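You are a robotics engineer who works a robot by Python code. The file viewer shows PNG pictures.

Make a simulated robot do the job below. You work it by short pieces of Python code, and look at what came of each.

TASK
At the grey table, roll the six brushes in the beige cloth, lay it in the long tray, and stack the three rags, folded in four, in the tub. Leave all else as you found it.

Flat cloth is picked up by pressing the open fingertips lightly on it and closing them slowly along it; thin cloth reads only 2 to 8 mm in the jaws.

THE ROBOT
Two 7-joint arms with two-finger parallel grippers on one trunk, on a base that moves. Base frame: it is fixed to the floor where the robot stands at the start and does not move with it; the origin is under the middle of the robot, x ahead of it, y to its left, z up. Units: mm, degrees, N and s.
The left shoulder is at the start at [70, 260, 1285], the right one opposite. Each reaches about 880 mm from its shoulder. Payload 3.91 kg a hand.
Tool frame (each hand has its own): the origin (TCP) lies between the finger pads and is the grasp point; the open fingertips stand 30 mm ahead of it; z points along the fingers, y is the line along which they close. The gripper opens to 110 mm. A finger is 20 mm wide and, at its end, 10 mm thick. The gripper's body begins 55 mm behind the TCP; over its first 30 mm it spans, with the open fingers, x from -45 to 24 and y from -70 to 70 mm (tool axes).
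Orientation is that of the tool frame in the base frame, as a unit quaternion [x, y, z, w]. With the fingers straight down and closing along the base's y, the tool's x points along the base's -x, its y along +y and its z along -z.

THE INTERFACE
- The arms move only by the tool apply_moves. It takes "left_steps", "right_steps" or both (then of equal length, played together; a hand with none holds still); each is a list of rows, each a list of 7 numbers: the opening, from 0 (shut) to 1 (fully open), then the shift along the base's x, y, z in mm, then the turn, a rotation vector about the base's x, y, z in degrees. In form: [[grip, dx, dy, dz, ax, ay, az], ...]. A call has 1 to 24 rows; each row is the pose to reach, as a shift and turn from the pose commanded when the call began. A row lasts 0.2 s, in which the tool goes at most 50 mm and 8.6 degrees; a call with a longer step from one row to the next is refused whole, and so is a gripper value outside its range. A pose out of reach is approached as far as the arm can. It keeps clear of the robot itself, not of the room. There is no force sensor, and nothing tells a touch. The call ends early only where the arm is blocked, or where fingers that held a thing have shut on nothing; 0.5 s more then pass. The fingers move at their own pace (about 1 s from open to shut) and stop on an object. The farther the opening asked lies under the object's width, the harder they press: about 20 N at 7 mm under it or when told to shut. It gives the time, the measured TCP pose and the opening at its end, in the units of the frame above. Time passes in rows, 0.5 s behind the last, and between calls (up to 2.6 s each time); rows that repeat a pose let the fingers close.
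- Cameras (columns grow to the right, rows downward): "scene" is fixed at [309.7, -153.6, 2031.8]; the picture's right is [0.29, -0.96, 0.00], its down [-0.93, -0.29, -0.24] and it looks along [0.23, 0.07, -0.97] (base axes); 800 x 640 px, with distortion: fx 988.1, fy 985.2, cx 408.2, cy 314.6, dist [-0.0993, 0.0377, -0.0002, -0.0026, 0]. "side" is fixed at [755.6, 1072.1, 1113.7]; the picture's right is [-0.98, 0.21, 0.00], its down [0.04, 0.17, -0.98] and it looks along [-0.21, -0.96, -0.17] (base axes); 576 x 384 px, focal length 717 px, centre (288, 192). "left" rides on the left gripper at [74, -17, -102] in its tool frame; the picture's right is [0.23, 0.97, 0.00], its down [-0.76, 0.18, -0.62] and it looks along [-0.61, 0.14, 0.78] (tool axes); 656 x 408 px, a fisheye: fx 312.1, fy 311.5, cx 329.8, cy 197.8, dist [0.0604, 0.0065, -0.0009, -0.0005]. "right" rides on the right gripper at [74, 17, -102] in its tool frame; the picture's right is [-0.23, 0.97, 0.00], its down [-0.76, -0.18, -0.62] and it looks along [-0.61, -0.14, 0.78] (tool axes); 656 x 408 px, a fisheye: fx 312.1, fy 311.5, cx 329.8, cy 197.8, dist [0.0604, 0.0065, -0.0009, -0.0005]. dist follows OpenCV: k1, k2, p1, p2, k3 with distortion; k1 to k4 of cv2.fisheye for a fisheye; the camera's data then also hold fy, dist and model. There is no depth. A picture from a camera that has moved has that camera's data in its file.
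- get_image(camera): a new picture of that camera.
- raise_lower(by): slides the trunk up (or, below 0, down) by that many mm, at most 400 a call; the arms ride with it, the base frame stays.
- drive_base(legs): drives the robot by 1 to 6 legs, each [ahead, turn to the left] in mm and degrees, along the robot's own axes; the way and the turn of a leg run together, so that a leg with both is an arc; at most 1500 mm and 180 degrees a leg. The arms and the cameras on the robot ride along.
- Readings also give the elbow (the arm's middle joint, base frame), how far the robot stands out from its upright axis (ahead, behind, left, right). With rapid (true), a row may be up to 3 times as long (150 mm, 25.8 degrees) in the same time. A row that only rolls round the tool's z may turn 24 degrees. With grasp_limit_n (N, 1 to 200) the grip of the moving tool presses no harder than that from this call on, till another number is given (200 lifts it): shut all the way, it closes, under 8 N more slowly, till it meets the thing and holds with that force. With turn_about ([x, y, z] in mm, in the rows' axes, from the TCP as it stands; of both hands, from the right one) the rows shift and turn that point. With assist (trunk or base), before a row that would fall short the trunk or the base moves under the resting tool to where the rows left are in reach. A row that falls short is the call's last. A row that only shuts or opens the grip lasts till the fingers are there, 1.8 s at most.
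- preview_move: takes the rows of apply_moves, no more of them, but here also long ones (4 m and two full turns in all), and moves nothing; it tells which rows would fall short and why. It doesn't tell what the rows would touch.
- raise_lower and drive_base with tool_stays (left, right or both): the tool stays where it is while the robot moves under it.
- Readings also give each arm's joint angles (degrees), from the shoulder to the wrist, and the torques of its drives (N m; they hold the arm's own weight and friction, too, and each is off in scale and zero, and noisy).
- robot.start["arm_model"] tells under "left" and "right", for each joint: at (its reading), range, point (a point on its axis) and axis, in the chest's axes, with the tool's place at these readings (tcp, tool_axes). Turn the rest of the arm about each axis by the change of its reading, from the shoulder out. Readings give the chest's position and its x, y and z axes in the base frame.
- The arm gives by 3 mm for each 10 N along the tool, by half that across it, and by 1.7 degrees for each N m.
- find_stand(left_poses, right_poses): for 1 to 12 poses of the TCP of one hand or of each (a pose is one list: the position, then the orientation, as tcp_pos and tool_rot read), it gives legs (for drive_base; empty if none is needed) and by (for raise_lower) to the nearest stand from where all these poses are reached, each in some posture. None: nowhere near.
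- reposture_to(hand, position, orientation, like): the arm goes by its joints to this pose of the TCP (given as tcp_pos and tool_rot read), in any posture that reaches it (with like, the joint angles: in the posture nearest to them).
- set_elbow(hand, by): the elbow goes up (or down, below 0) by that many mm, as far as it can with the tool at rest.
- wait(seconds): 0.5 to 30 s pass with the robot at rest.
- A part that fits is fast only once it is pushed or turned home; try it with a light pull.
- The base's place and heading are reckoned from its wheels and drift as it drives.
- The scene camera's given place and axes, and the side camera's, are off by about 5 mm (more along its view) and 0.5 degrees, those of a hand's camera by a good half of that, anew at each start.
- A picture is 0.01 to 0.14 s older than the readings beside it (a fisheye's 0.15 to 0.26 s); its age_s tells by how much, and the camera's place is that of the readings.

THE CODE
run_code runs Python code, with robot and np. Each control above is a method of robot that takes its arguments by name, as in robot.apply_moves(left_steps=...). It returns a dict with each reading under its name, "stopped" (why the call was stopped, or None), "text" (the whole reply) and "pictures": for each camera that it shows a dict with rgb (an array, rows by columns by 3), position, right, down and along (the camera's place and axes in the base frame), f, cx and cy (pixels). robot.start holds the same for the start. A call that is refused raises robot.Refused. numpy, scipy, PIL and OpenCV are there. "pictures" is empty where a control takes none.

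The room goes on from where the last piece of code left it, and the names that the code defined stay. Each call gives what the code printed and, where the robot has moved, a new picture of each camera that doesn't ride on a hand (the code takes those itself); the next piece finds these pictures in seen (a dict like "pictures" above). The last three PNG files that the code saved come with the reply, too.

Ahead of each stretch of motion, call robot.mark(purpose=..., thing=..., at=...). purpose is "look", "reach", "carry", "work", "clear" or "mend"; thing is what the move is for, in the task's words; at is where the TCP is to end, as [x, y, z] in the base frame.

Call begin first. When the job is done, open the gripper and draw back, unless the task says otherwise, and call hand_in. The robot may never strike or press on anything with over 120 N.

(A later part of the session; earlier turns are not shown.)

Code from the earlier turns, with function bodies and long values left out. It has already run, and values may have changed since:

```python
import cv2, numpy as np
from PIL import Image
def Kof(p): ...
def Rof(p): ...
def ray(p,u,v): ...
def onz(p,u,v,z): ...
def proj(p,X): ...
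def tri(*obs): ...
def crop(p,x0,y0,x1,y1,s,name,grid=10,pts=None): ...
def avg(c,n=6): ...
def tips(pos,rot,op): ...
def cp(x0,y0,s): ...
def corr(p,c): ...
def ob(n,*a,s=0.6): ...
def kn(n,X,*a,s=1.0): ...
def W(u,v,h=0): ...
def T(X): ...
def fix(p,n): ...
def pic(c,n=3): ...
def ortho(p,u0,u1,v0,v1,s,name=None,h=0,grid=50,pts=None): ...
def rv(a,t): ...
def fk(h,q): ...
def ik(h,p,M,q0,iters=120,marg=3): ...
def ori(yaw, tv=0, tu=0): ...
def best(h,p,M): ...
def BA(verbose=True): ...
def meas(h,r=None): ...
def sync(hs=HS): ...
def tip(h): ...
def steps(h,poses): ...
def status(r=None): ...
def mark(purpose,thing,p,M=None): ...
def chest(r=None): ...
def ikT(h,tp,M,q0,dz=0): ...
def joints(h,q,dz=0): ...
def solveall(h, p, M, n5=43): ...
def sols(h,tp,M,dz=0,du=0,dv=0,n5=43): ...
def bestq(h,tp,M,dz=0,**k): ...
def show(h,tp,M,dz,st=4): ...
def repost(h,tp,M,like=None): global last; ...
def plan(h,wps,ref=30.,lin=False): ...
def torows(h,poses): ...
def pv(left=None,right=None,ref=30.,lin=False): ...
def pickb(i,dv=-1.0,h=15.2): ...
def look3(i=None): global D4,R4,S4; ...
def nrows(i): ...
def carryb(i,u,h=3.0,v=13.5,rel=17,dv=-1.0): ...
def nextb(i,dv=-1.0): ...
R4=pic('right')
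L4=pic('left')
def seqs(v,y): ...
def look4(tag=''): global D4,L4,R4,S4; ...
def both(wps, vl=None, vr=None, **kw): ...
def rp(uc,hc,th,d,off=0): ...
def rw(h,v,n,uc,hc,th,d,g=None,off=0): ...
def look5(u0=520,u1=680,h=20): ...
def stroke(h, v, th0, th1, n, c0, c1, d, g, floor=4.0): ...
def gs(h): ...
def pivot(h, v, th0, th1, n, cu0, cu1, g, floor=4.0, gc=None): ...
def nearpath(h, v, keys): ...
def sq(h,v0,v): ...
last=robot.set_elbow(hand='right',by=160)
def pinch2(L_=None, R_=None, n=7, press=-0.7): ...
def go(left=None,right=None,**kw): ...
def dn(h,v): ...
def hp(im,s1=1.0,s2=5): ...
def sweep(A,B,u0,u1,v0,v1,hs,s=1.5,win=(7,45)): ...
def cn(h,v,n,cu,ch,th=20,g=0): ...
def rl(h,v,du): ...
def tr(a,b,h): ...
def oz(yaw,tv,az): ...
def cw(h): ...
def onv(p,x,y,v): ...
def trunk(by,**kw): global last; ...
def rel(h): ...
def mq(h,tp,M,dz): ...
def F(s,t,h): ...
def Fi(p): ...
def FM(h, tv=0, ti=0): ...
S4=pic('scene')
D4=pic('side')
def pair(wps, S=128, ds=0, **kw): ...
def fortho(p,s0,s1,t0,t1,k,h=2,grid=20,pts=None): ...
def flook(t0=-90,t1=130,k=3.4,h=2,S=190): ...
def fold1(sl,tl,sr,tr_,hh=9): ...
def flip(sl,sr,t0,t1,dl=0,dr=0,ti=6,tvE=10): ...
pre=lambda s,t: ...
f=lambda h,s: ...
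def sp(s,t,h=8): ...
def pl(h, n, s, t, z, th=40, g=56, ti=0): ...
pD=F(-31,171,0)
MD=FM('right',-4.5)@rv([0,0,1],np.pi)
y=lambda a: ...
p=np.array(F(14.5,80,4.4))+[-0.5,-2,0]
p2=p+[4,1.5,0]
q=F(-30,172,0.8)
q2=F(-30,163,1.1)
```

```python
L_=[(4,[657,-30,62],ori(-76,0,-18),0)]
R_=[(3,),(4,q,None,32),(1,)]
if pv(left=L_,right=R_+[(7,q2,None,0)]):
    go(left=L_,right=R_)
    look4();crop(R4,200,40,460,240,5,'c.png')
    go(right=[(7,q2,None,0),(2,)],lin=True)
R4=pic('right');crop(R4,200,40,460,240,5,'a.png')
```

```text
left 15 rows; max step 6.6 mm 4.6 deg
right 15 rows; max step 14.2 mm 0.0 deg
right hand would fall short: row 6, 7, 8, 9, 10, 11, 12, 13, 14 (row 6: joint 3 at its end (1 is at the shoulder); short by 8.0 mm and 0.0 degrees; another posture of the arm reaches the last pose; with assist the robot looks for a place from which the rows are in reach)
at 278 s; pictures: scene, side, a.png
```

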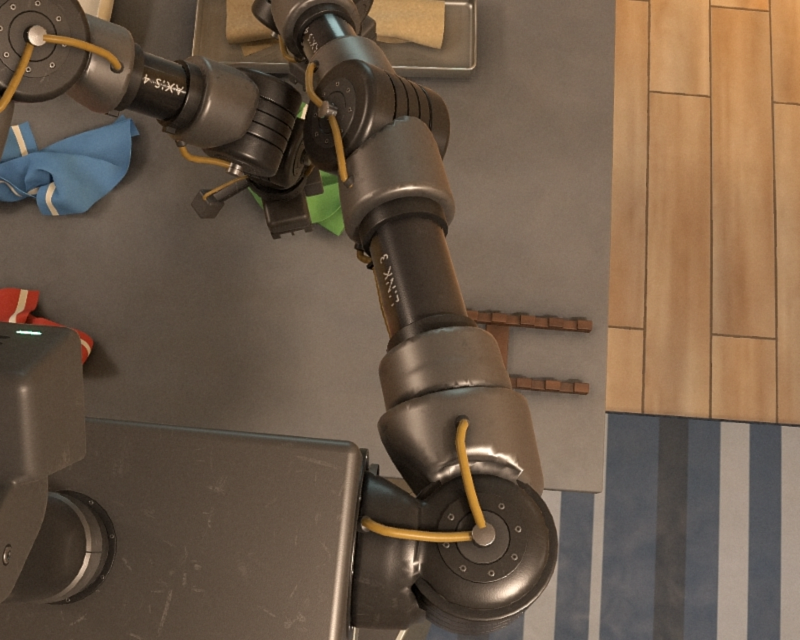

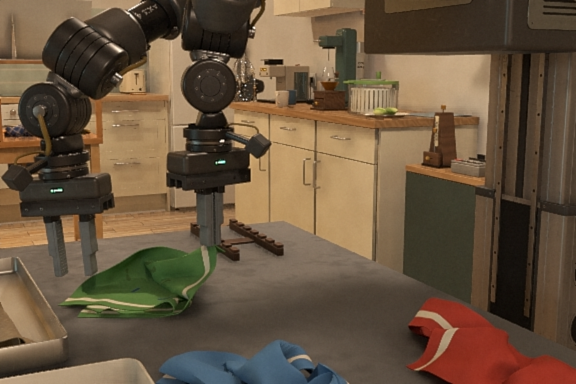

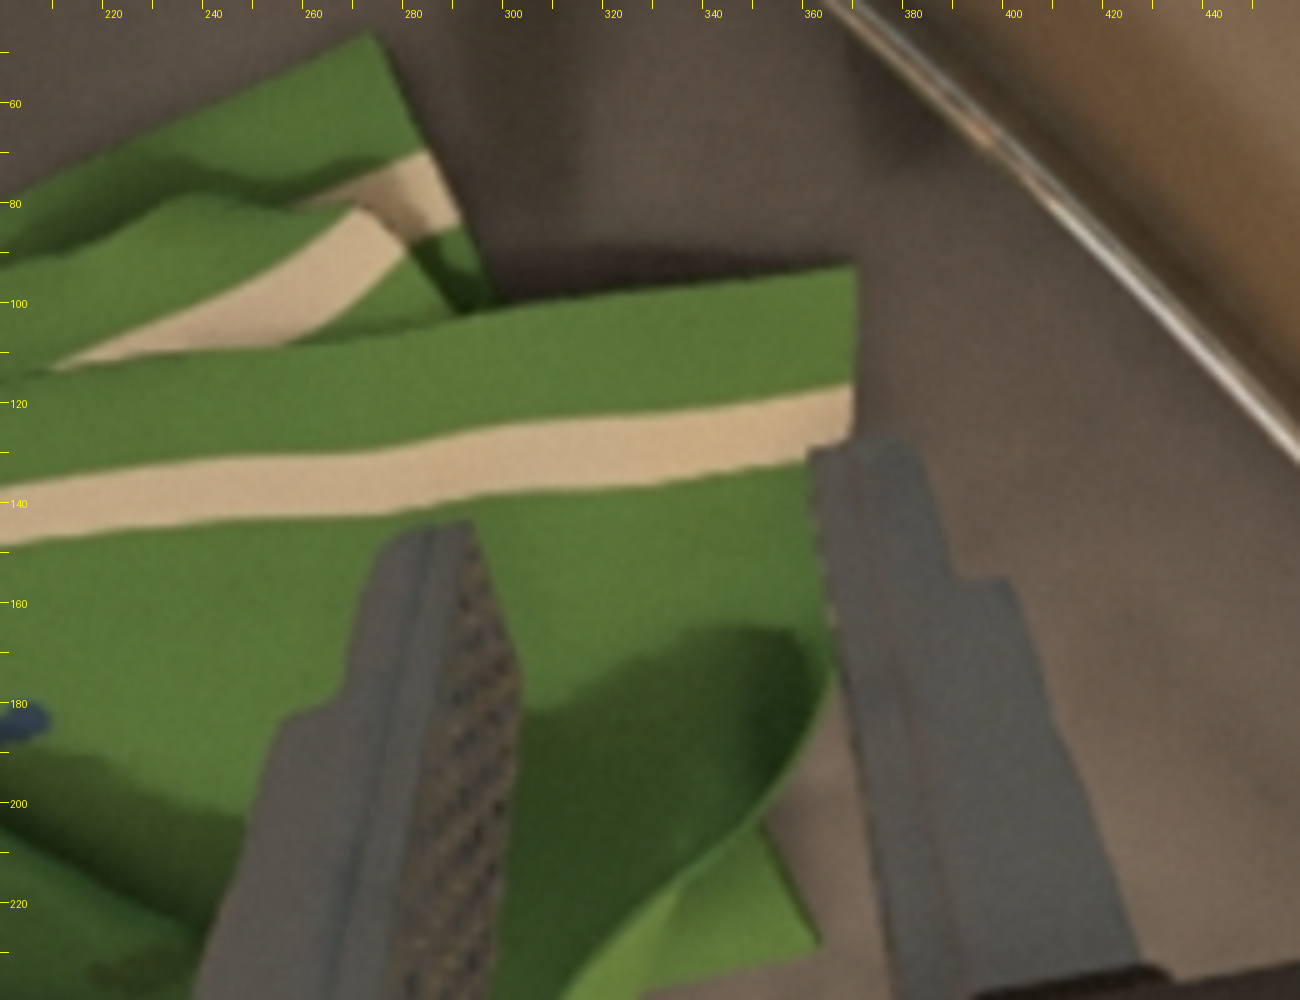

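```python
go(left=[(4,[657,-30,85],ori(-76,0,-18),0)],right=[(4,[q[0],q[1],42],None,32)],quiet=True)
trunk(-31)
R_=[(2,q,MD,32),(1,)]
if pv(right=R_+[(7,q2,None,0)]):
    go(right=R_)
    look4();crop(R4,200,40,460,240,5,'c.png')
    go(right=[(7,q2,None,0),(2,)],lin=True)
R4=pic('right');crop(R4,200,40,460,240,5,'a.png')
```

```text
None
left tip [656.9 -28.4  55.5] err [0. 0. 0.] rot err 0.0 open 2.0 q [  90.    4. -125.   98.  -38.   -5.  105.] elbow [651. 254. 466.]
right tip [831.8 -70.3  11.2] err [0. 0. 0.] rot err 0.0 open 31.2 q [  79.  -14. -141.   27.  -52.   39.  -88.] elbow [ 622. -156.  387.]
t 281.3 chest z 1288.8 stopped None
right 10 rows; max step 7.5 mm 0.1 deg
every row is in reach
left tip [656.6 -28.2  55.3] err [-0.3  0.2 -0.3] rot err 0.1 open 2.0 q [  90.    4. -125.   98.  -38.   -5.  105.] elbow [651. 254. 466.]
right tip [832.3 -72.    3.2] err [0.7 0.2 2.4] rot err 0.3 open 31.2 q [  77.  -14. -143.   25.  -51.   40.  -87.] elbow [ 619. -154.  379.]
t 281.9 chest z 1289.1 stopped None
left tip [656.8 -28.3  55. ] err [-0.   0.1 -0.6] rot err 0.1 open 2.0 q [  90.    4. -125.   98.  -38.   -5.  105.] elbow [651. 254. 466.]
right tip [825.6 -67.6   3.1] err [ 1.5 -0.5  2. ] rot err 0.5 open 0.0 q [  78.  -13. -138.   29.  -53.   35.  -88.] elbow [ 623. -161.  387.]
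t 283.8 chest z 1288.9 stopped None
at 284 s; pictures: scene, side, b.png, c.png, a.png
```

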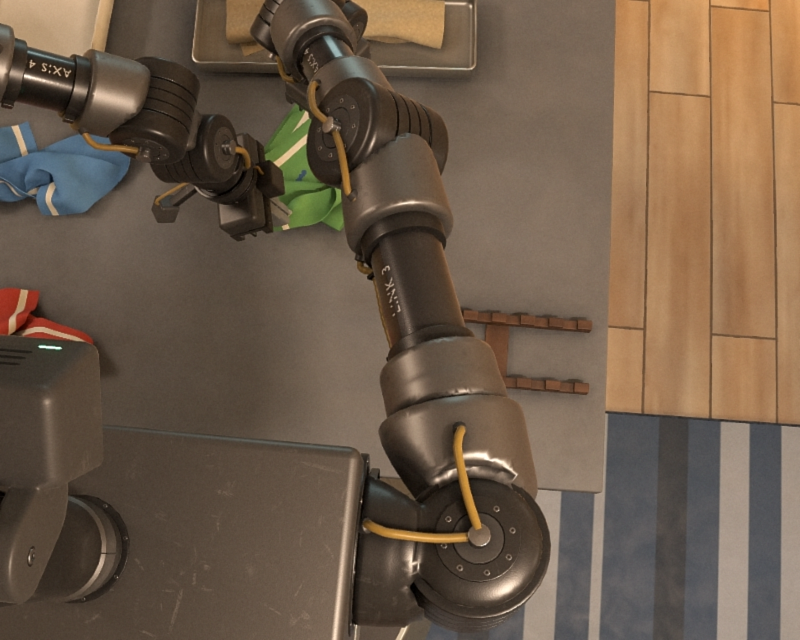

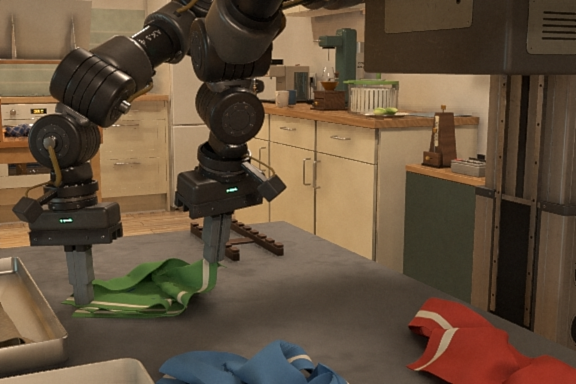

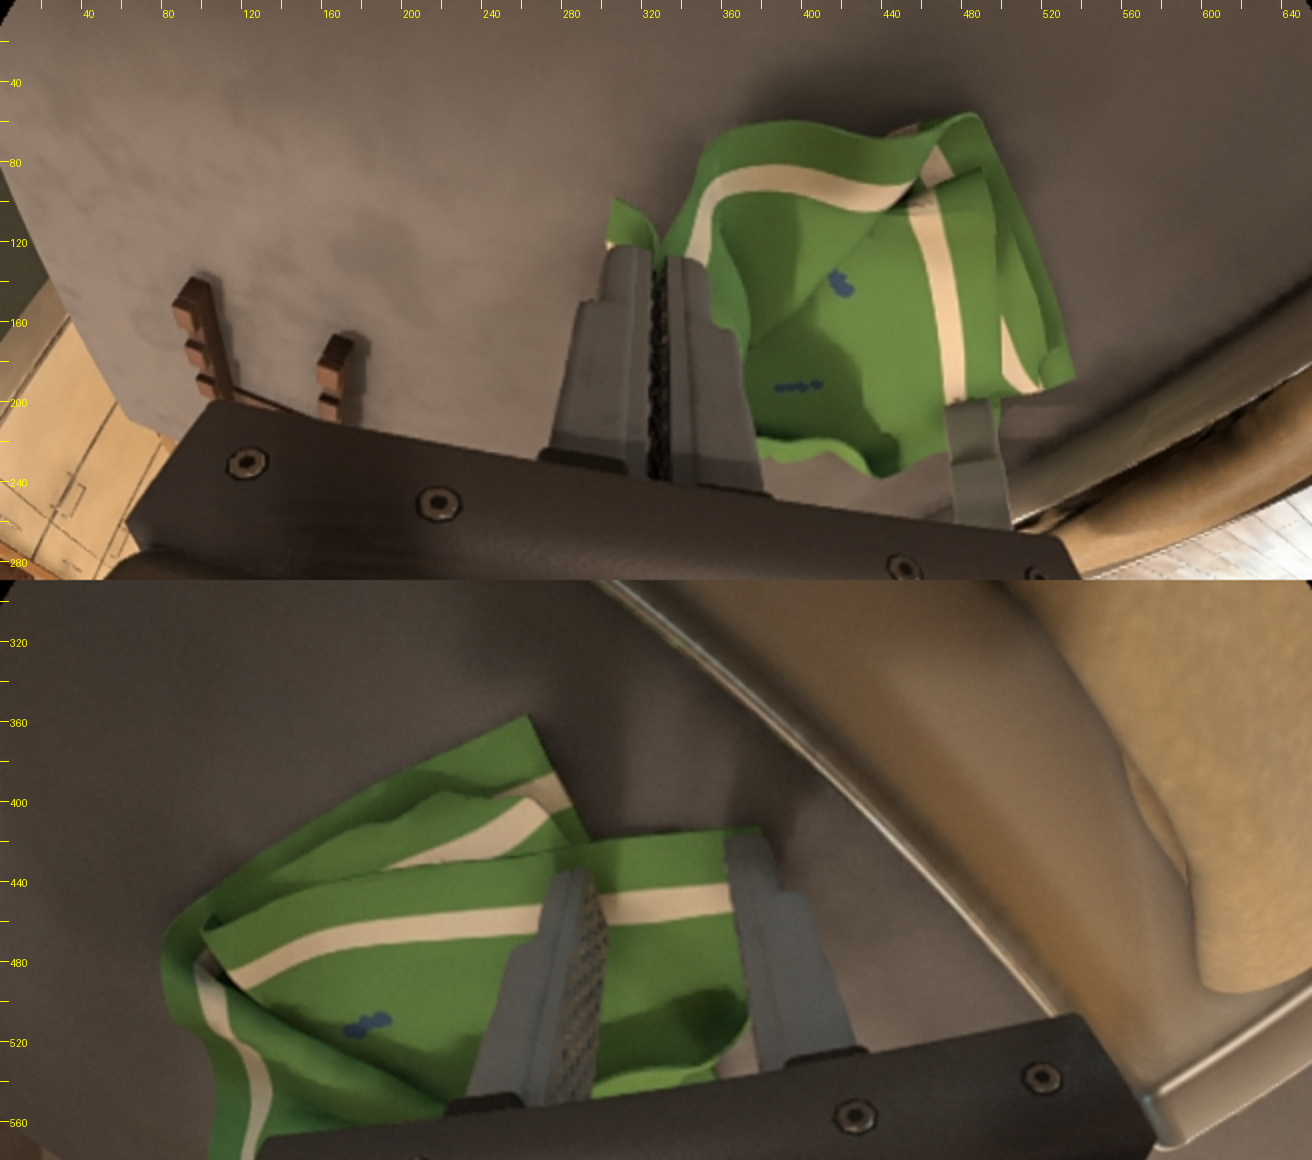

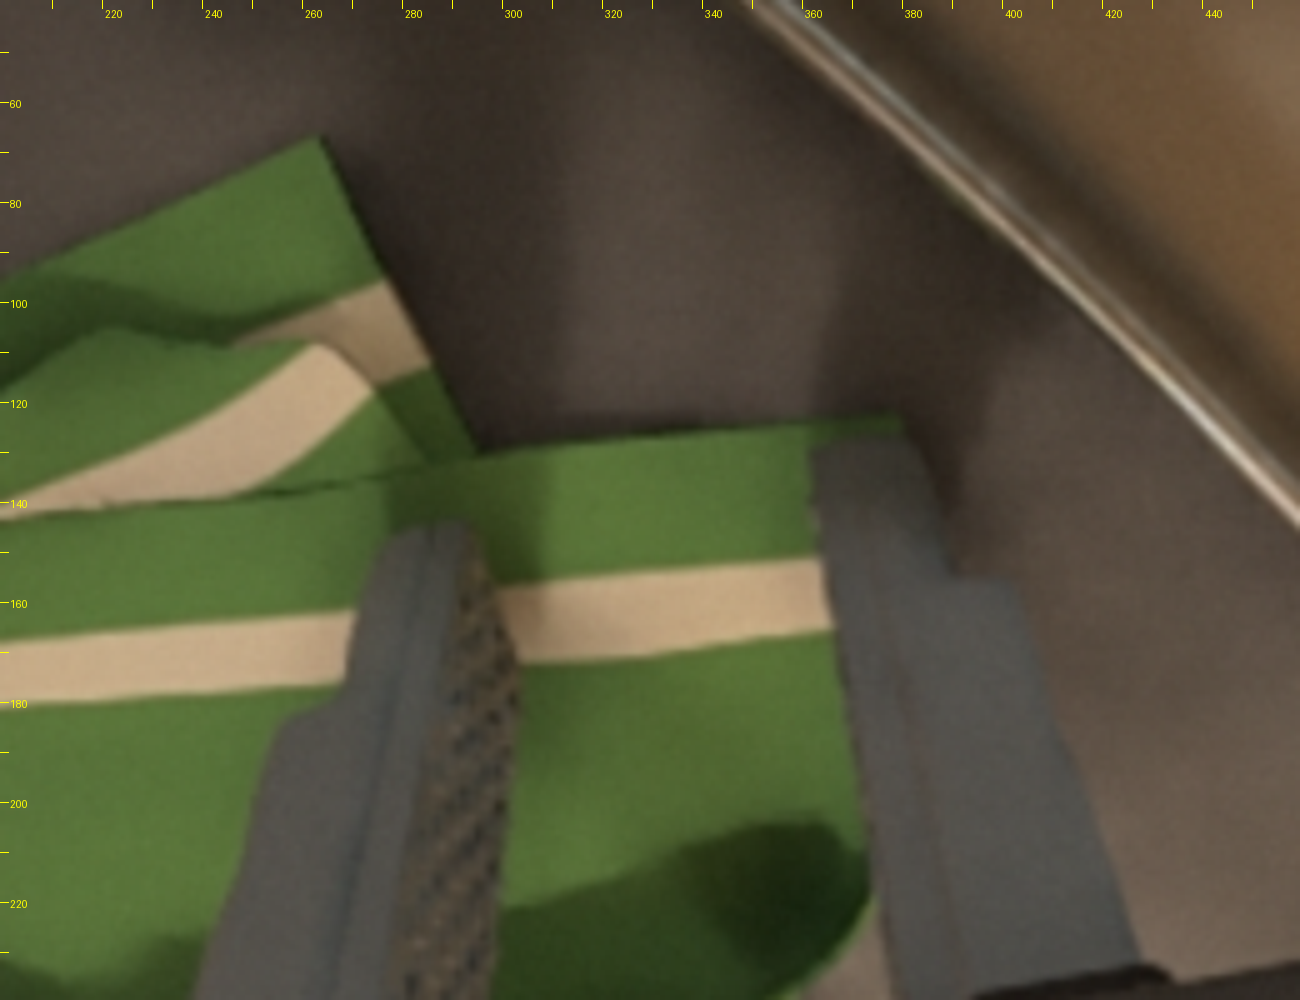

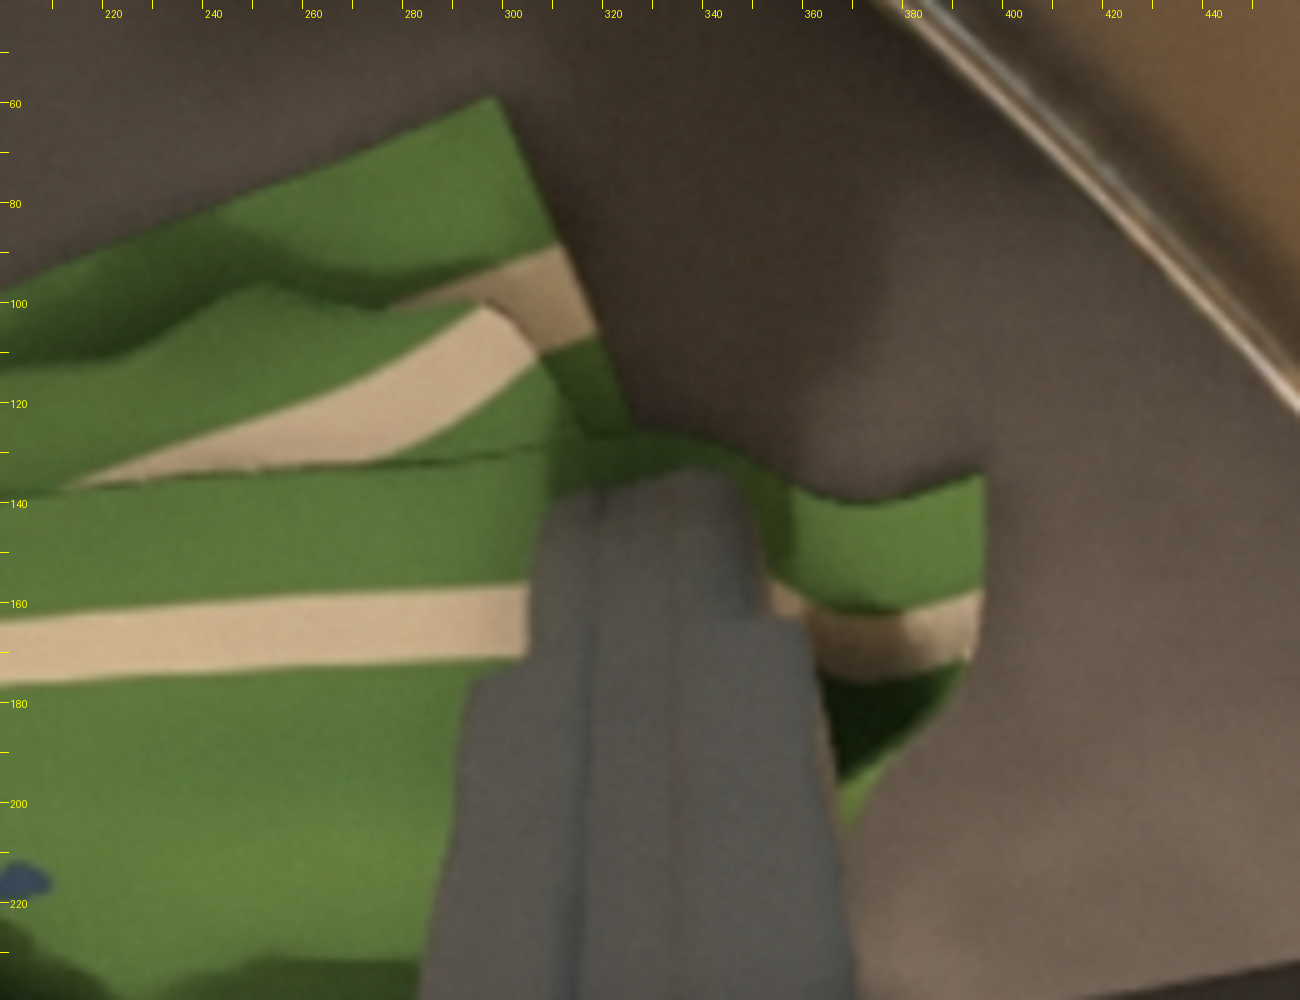

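```python
MD2=FM('right',-2.7)@rv([0,0,1],np.pi)
q=F(-30,164,0)
R_=[(2,F(-30,163,15),None,0),(3,F(-30,164,18),MD2,47),(3,q,None,47),(1,)]
if pv(right=R_):
    go(right=R_)
    go(right=[(6,q,None,22)],lin=True)
R4=pic('right');crop(R4,200,40,460,240,5,'a.png');D4=pic('side');crop(D4,30,220,190,340,7,'c.png')
```

```text
right 9 rows; max step 8.8 mm 0.6 deg
every row is in reach
left tip [656.4 -28.2  55.3] err [-0.5  0.2 -0.2] rot err 0.2 open 2.0 q [  90.    4. -125.   98.  -37.   -5.  105.] elbow [651. 254. 466.]
right tip [825.9 -67.8   2.7] err [ 1.  -0.1  2.7] rot err 0.6 open 46.8 q [  79.  -12. -136.   32.  -53.   31.  -88.] elbow [ 625. -163.  390.]
t 285.8 chest z 1289.1 stopped None
left tip [656.7 -28.4  55.1] err [-0.1 -0.  -0.5] rot err 0.1 open 2.0 q [  90.    4. -125.   98.  -38.   -5.  105.] elbow [651. 254. 466.]
right tip [826.2 -67.5   2.6] err [1.3 0.1 2.6] rot err 0.2 open 21.4 q [  79.  -12. -137.   31.  -53.   32.  -88.] elbow [ 624. -163.  389.]
t 288.1 chest z 1288.9 stopped None
at 288 s; pictures: scene, side, a.png, c.png
```

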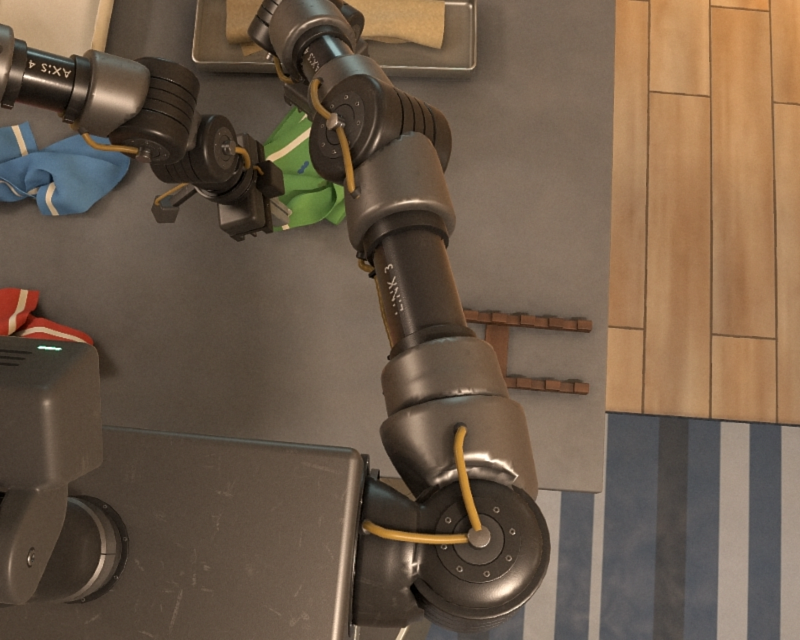

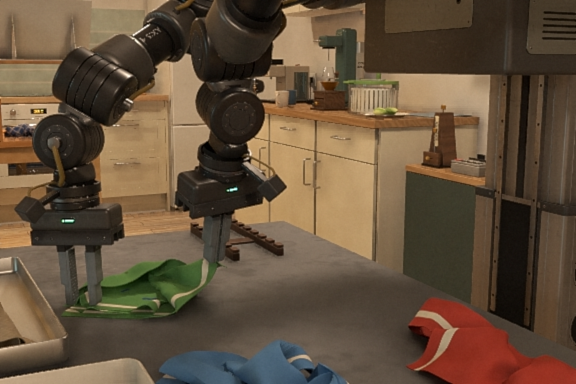

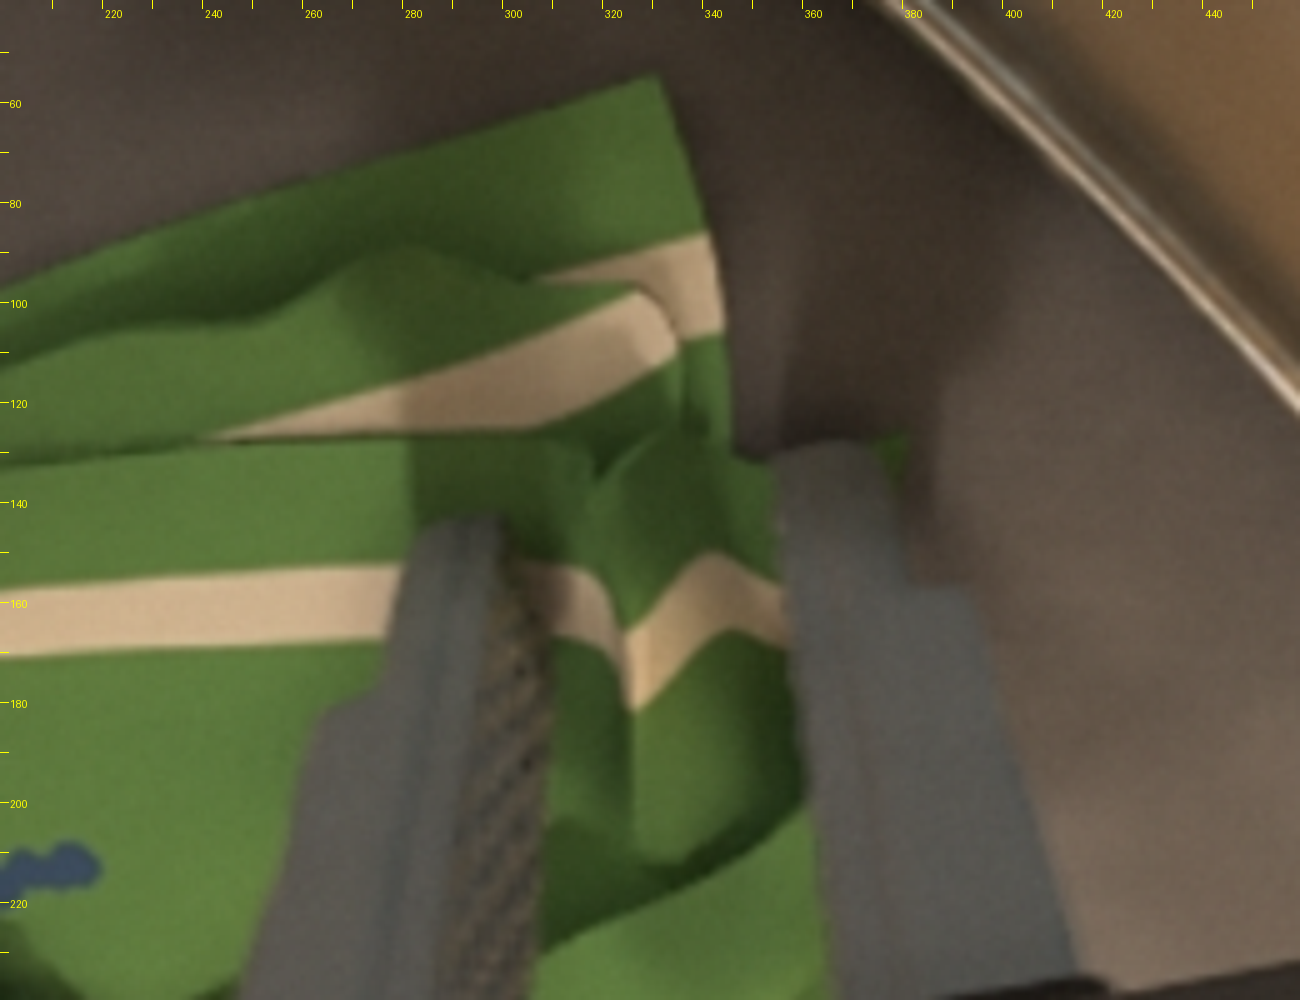

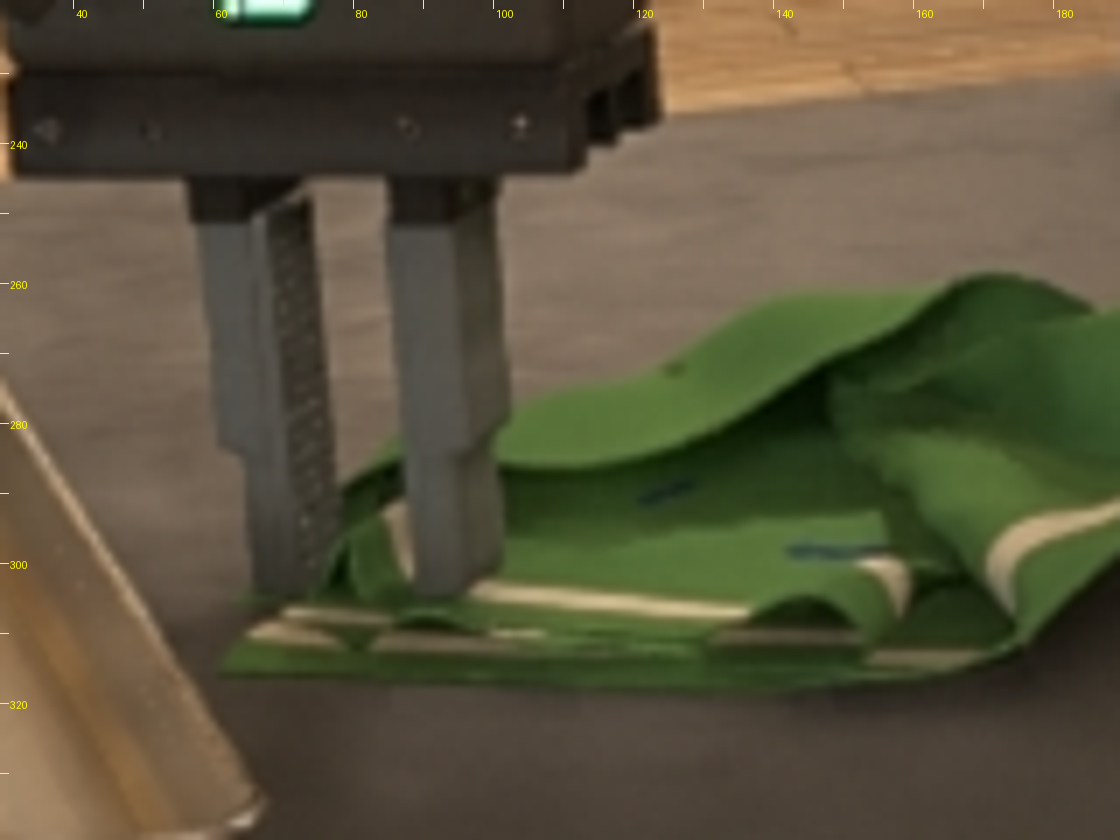

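```python
go(right=[(1,F(-30,164,3.6),None,19),(3,F(-30,164,4.6),None,0),(2,)],lin=True)
R4=pic('right');crop(R4,200,40,460,240,5,'a.png');D4=pic('side');crop(D4,30,220,190,340,7,'c.png')
```

```text
left tip [657.1 -28.4  54.9] err [ 0.3 -0.  -0.7] rot err 0.1 open 2.0 q [  90.    4. -125.   98.  -38.   -5.  105.] elbow [651. 254. 466.]
right tip [825.4 -68.9   4.2] err [ 0.5 -1.2 -0.4] rot err 0.3 open 3.5 q [  79.  -12. -135.   34.  -54.   30.  -88.] elbow [ 627. -169.  394.]
t 290.9 chest z 1288.9 stopped None
at 291 s; pictures: scene, side, a.png, c.png
```

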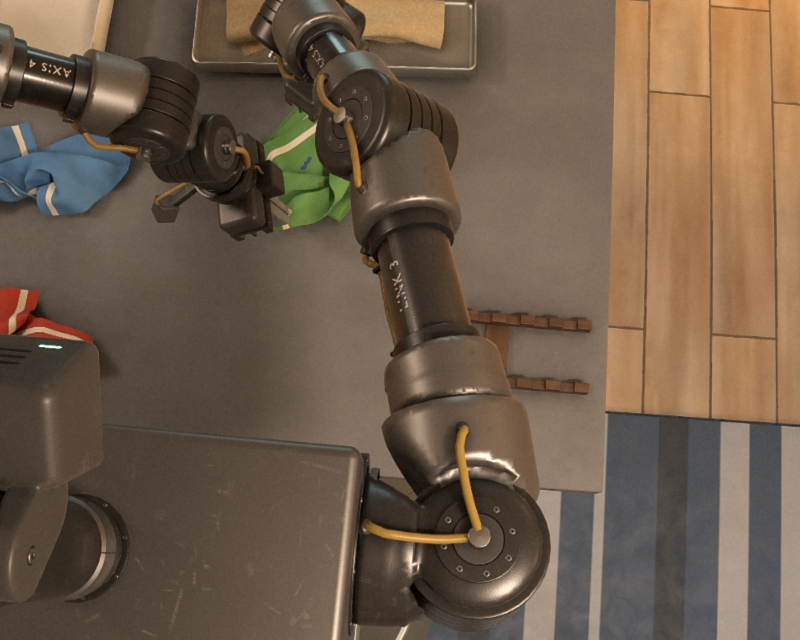

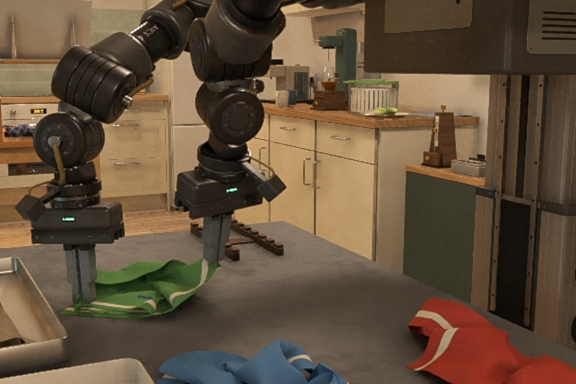

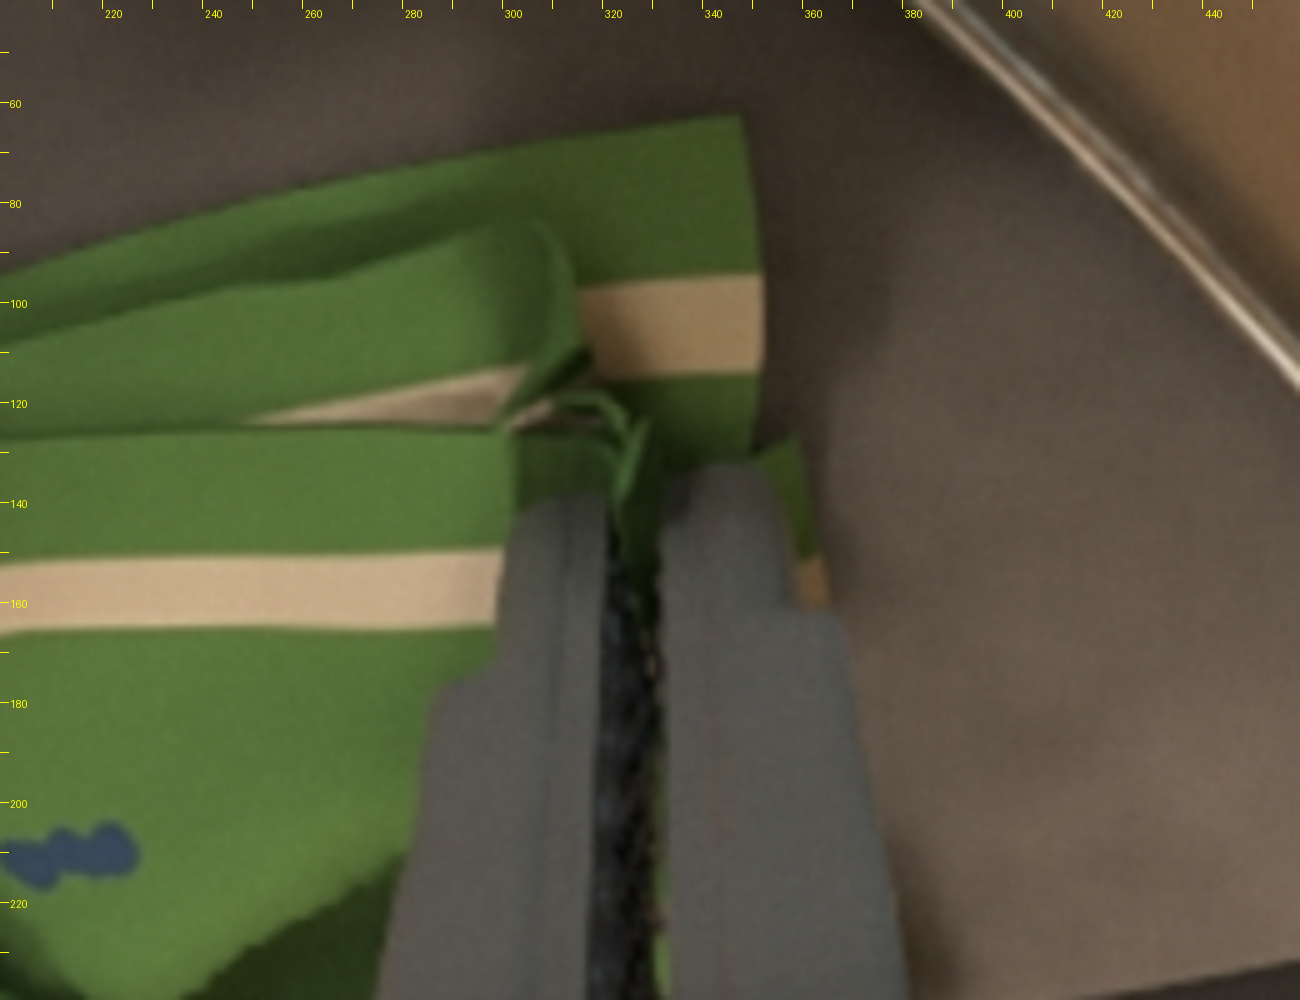

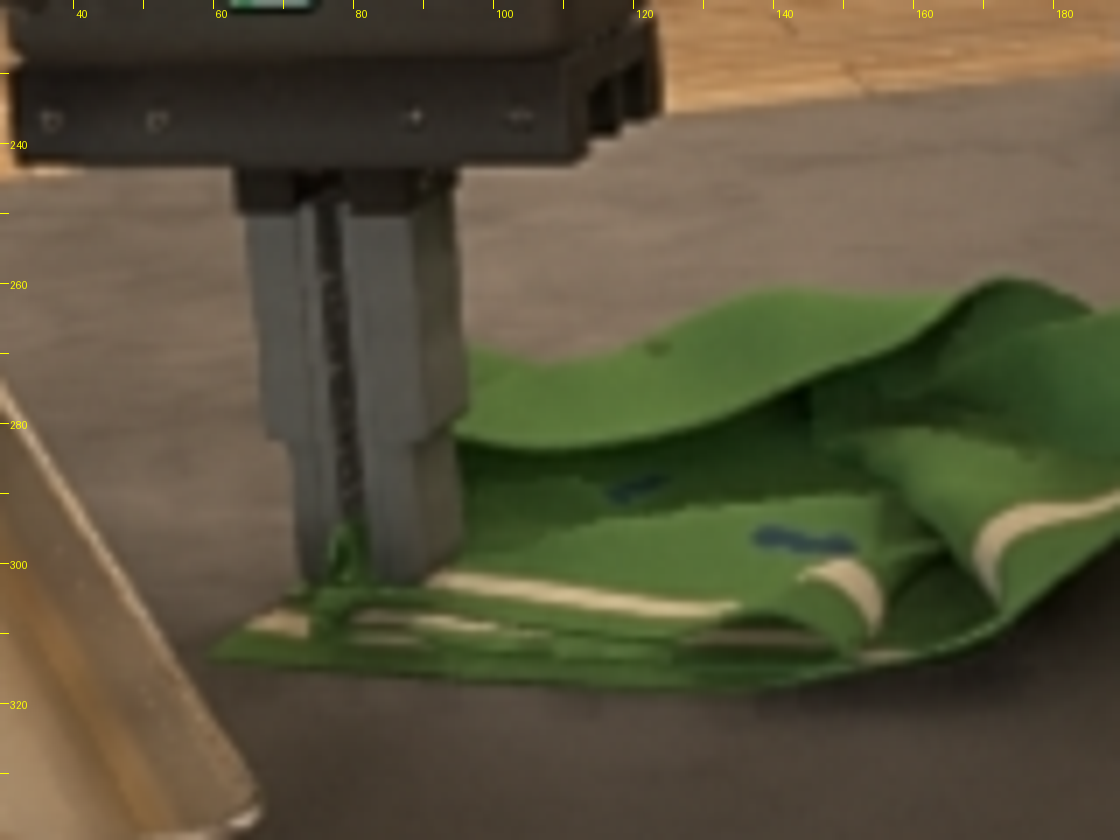

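```python
R_=[(3,[815,-72,35],None,0),(4,[790,-100,85],ori(212),0)]
if pv(right=R_): go(right=R_)
look4();crop(R4,200,20,460,240,5,'a.png');crop(D4,30,190,260,340,5,'c.png')
```

```text
right 7 rows; max step 18.2 mm 6.0 deg
every row is in reach
left tip [657.2 -28.5  54.8] err [ 0.3 -0.1 -0.7] rot err 0.1 open 2.0 q [  90.    4. -125.   98.  -38.   -5.  105.] elbow [651. 254. 466.]
right tip [ 791.3 -101.3   84.2] err [ 1.3 -1.3 -0.8] rot err 0.1 open 3.5 q [  89.    4. -116.   68.  -66.    9.  -57.] elbow [ 650. -268.  465.]
t 293.3 chest z 1288.9 stopped None
at 293 s; pictures: scene, side, b.png, a.png, c.png
```

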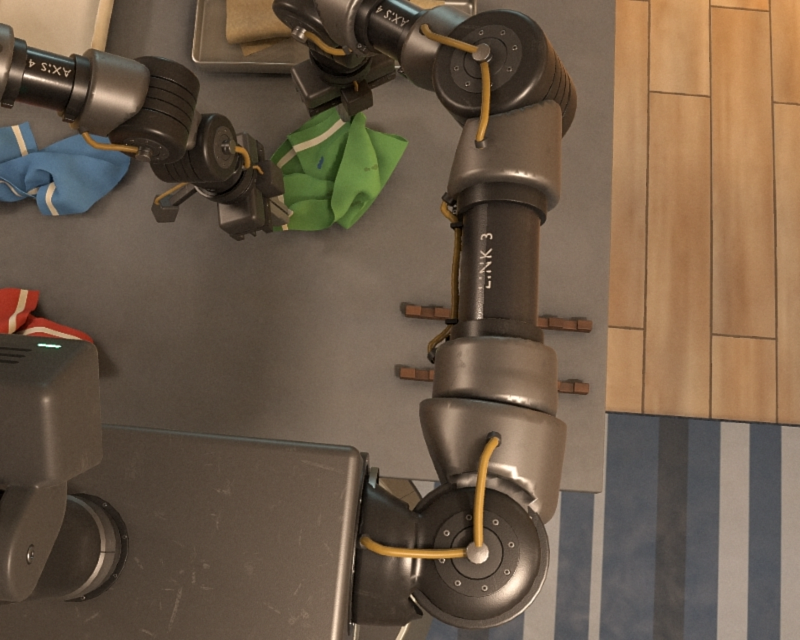

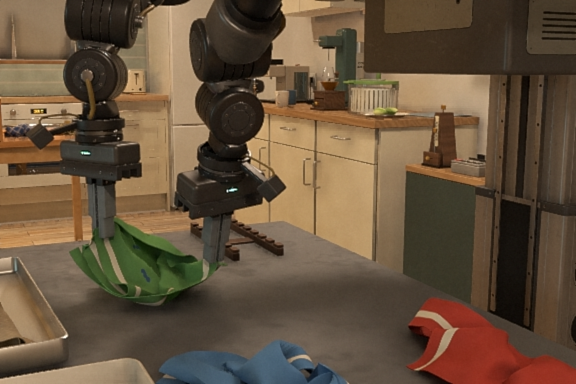

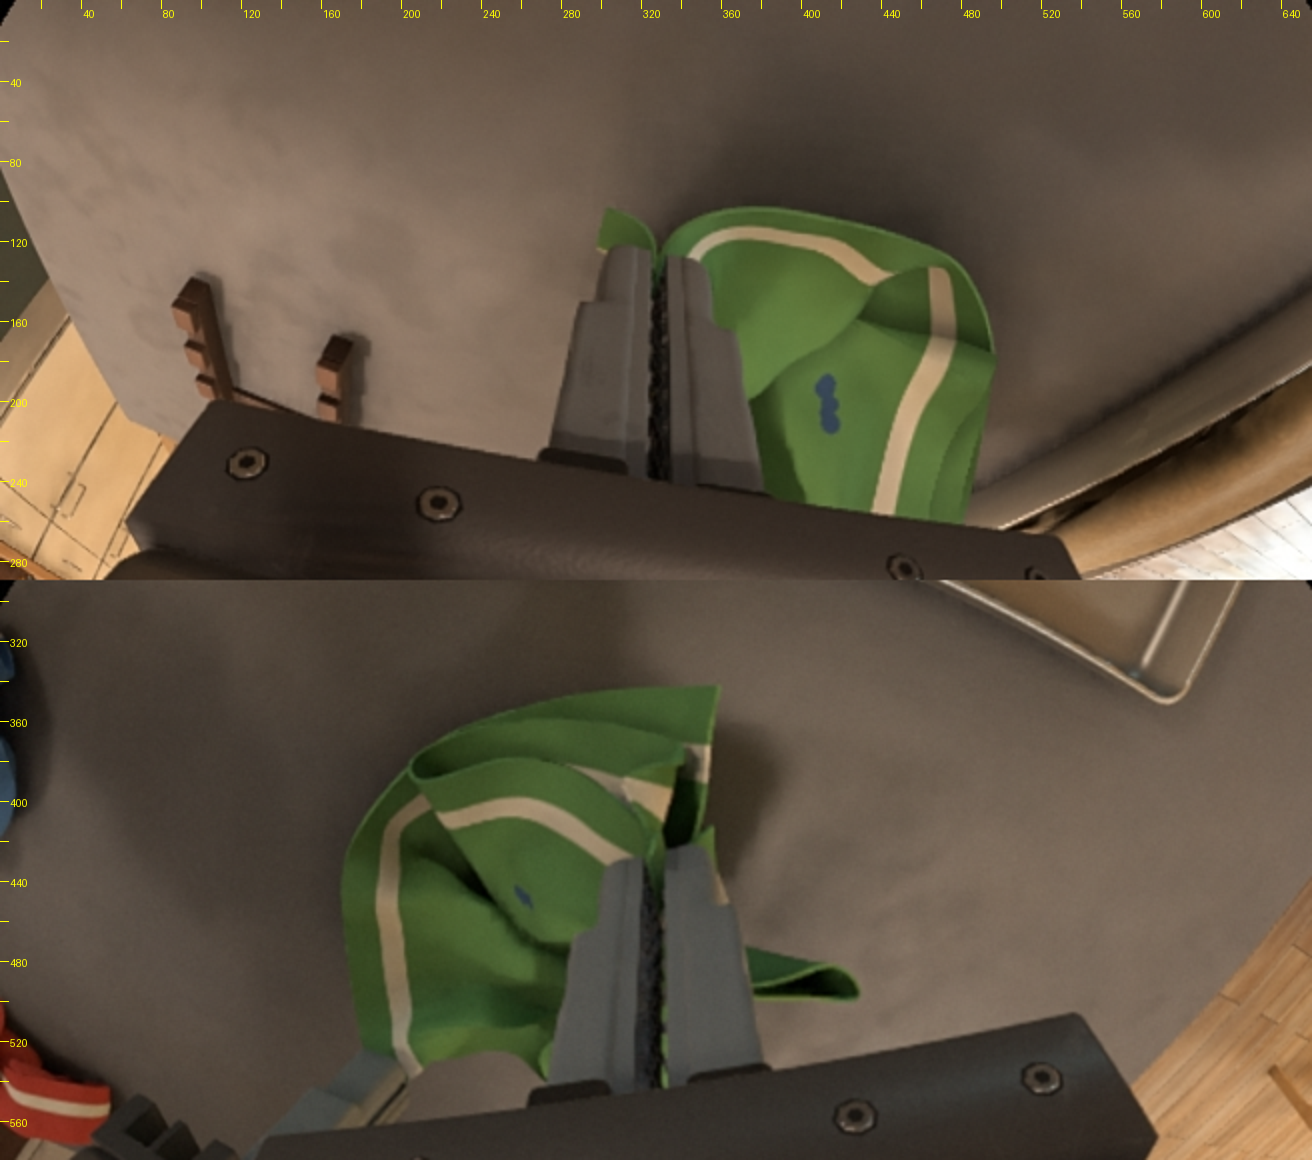

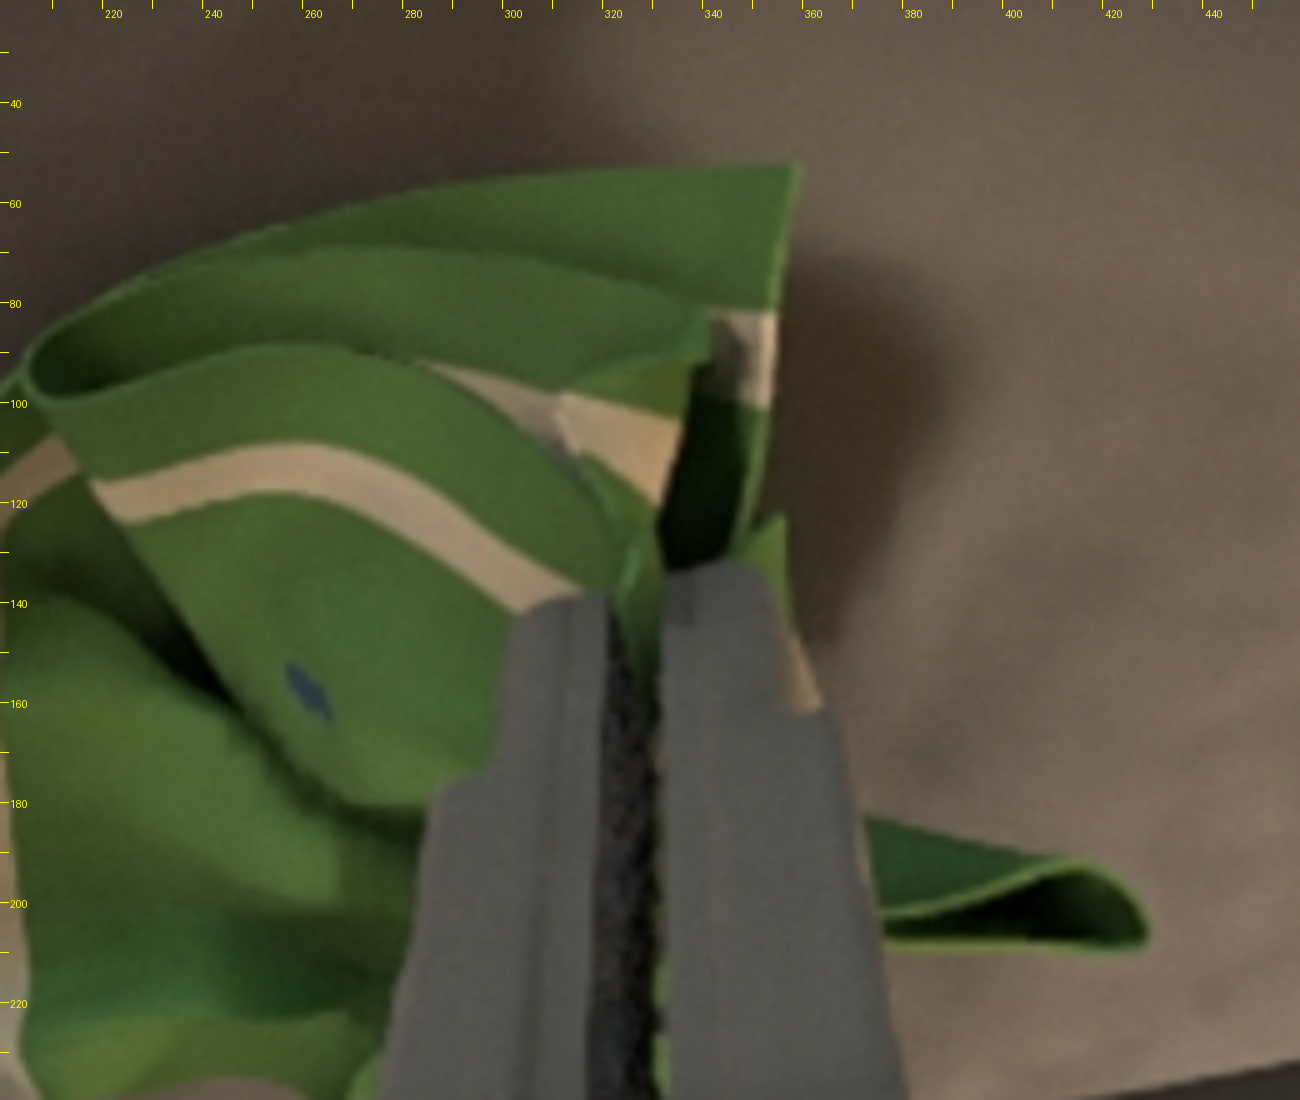

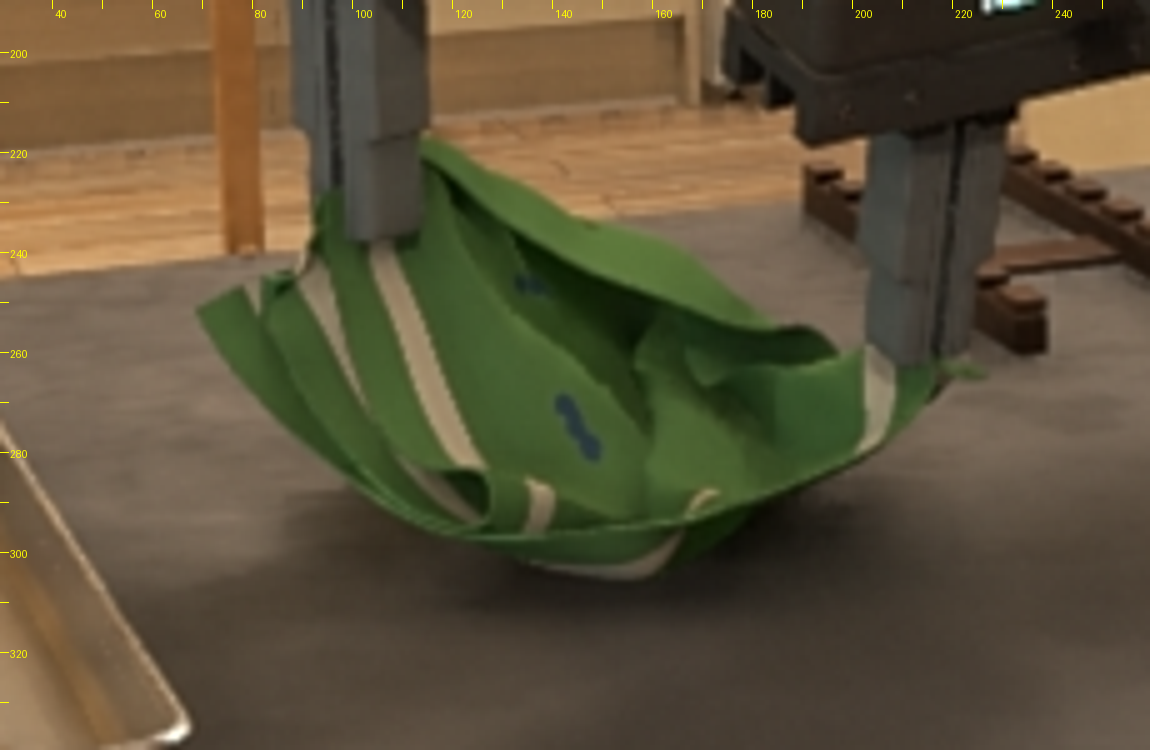

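```python
for hh,tu in((135,60),(135,50),(100,60)):
    print(hh,tu,bestq('right',[670,-10,hh],ori(90,0,tu),0).round(),bestq('left',[670,15,hh+258],ori(-90,0,0),0).round())
L_=[(5,[660,0,150],ori(-80,0,-12),0),(6,[665,15,280],ori(-86,0,-6),0),(7,[670,18,377],ori(-90,0,0),0)]
R_=[(6,[745,-120,110],ori(170,0,0),0),(6,[700,-90,120],ori(128,0,24),0),(7,[670,-6,120],ori(90,0,56),0)]
pv(left=L_,right=R_)
```

```text
135 60 [ 54.  35. -73. 104. -40.   5.  52.  40.] [ 135.    1. -114.   98.  -60.   41.   98.   24.]
135 50 [ 63.  33. -81. 106. -44.  -2.  61.  38.] [ 135.    1. -114.   98.  -60.   41.   98.   24.]
100 60 [ 52.  35. -77. 100. -36.   6.  48.  44.] [ 130.    2. -114.  101.  -60.   35.  100.   24.]
left 19 rows; max step 23.5 mm 1.4 deg
right 19 rows; max step 14.6 mm 8.0 deg
every row is in reach
at 293 s; pictures: scene, side
```

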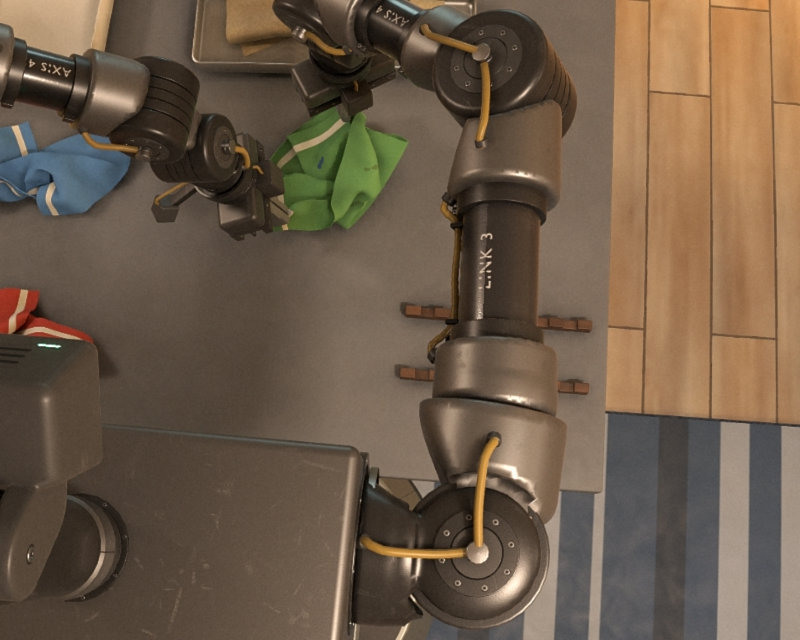

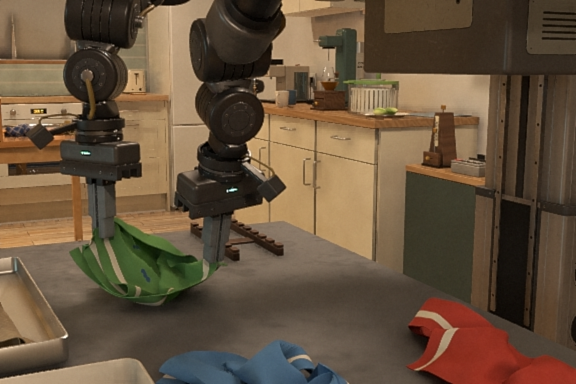

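```python
L_[-1]=(7,[670,18,368],ori(-90,0,0),0)
go(left=L_,right=R_)
look4();crop(D4,100,0,360,340,3,'c.png');crop(R4,130,0,530,290,3,'a.png')
```

```text
left tip [670.6  18.1 367.8] err [ 0.6  0.1 -0.2] rot err 0.6 open 2.0 q [ 131.    2. -115.  100.  -59.   37.  100.] elbow [567. 240. 721.]
right tip [670.7  -6.6 119.1] err [ 0.7 -0.6 -0.9] rot err 0.1 open 3.5 q [ 58.  34. -82. 103. -36.   3.  54.] elbow [ 553. -454.  313.]
t 298.5 chest z 1288.9 stopped None
at 299 s; pictures: scene, side, b.png, c.png, a.png
```

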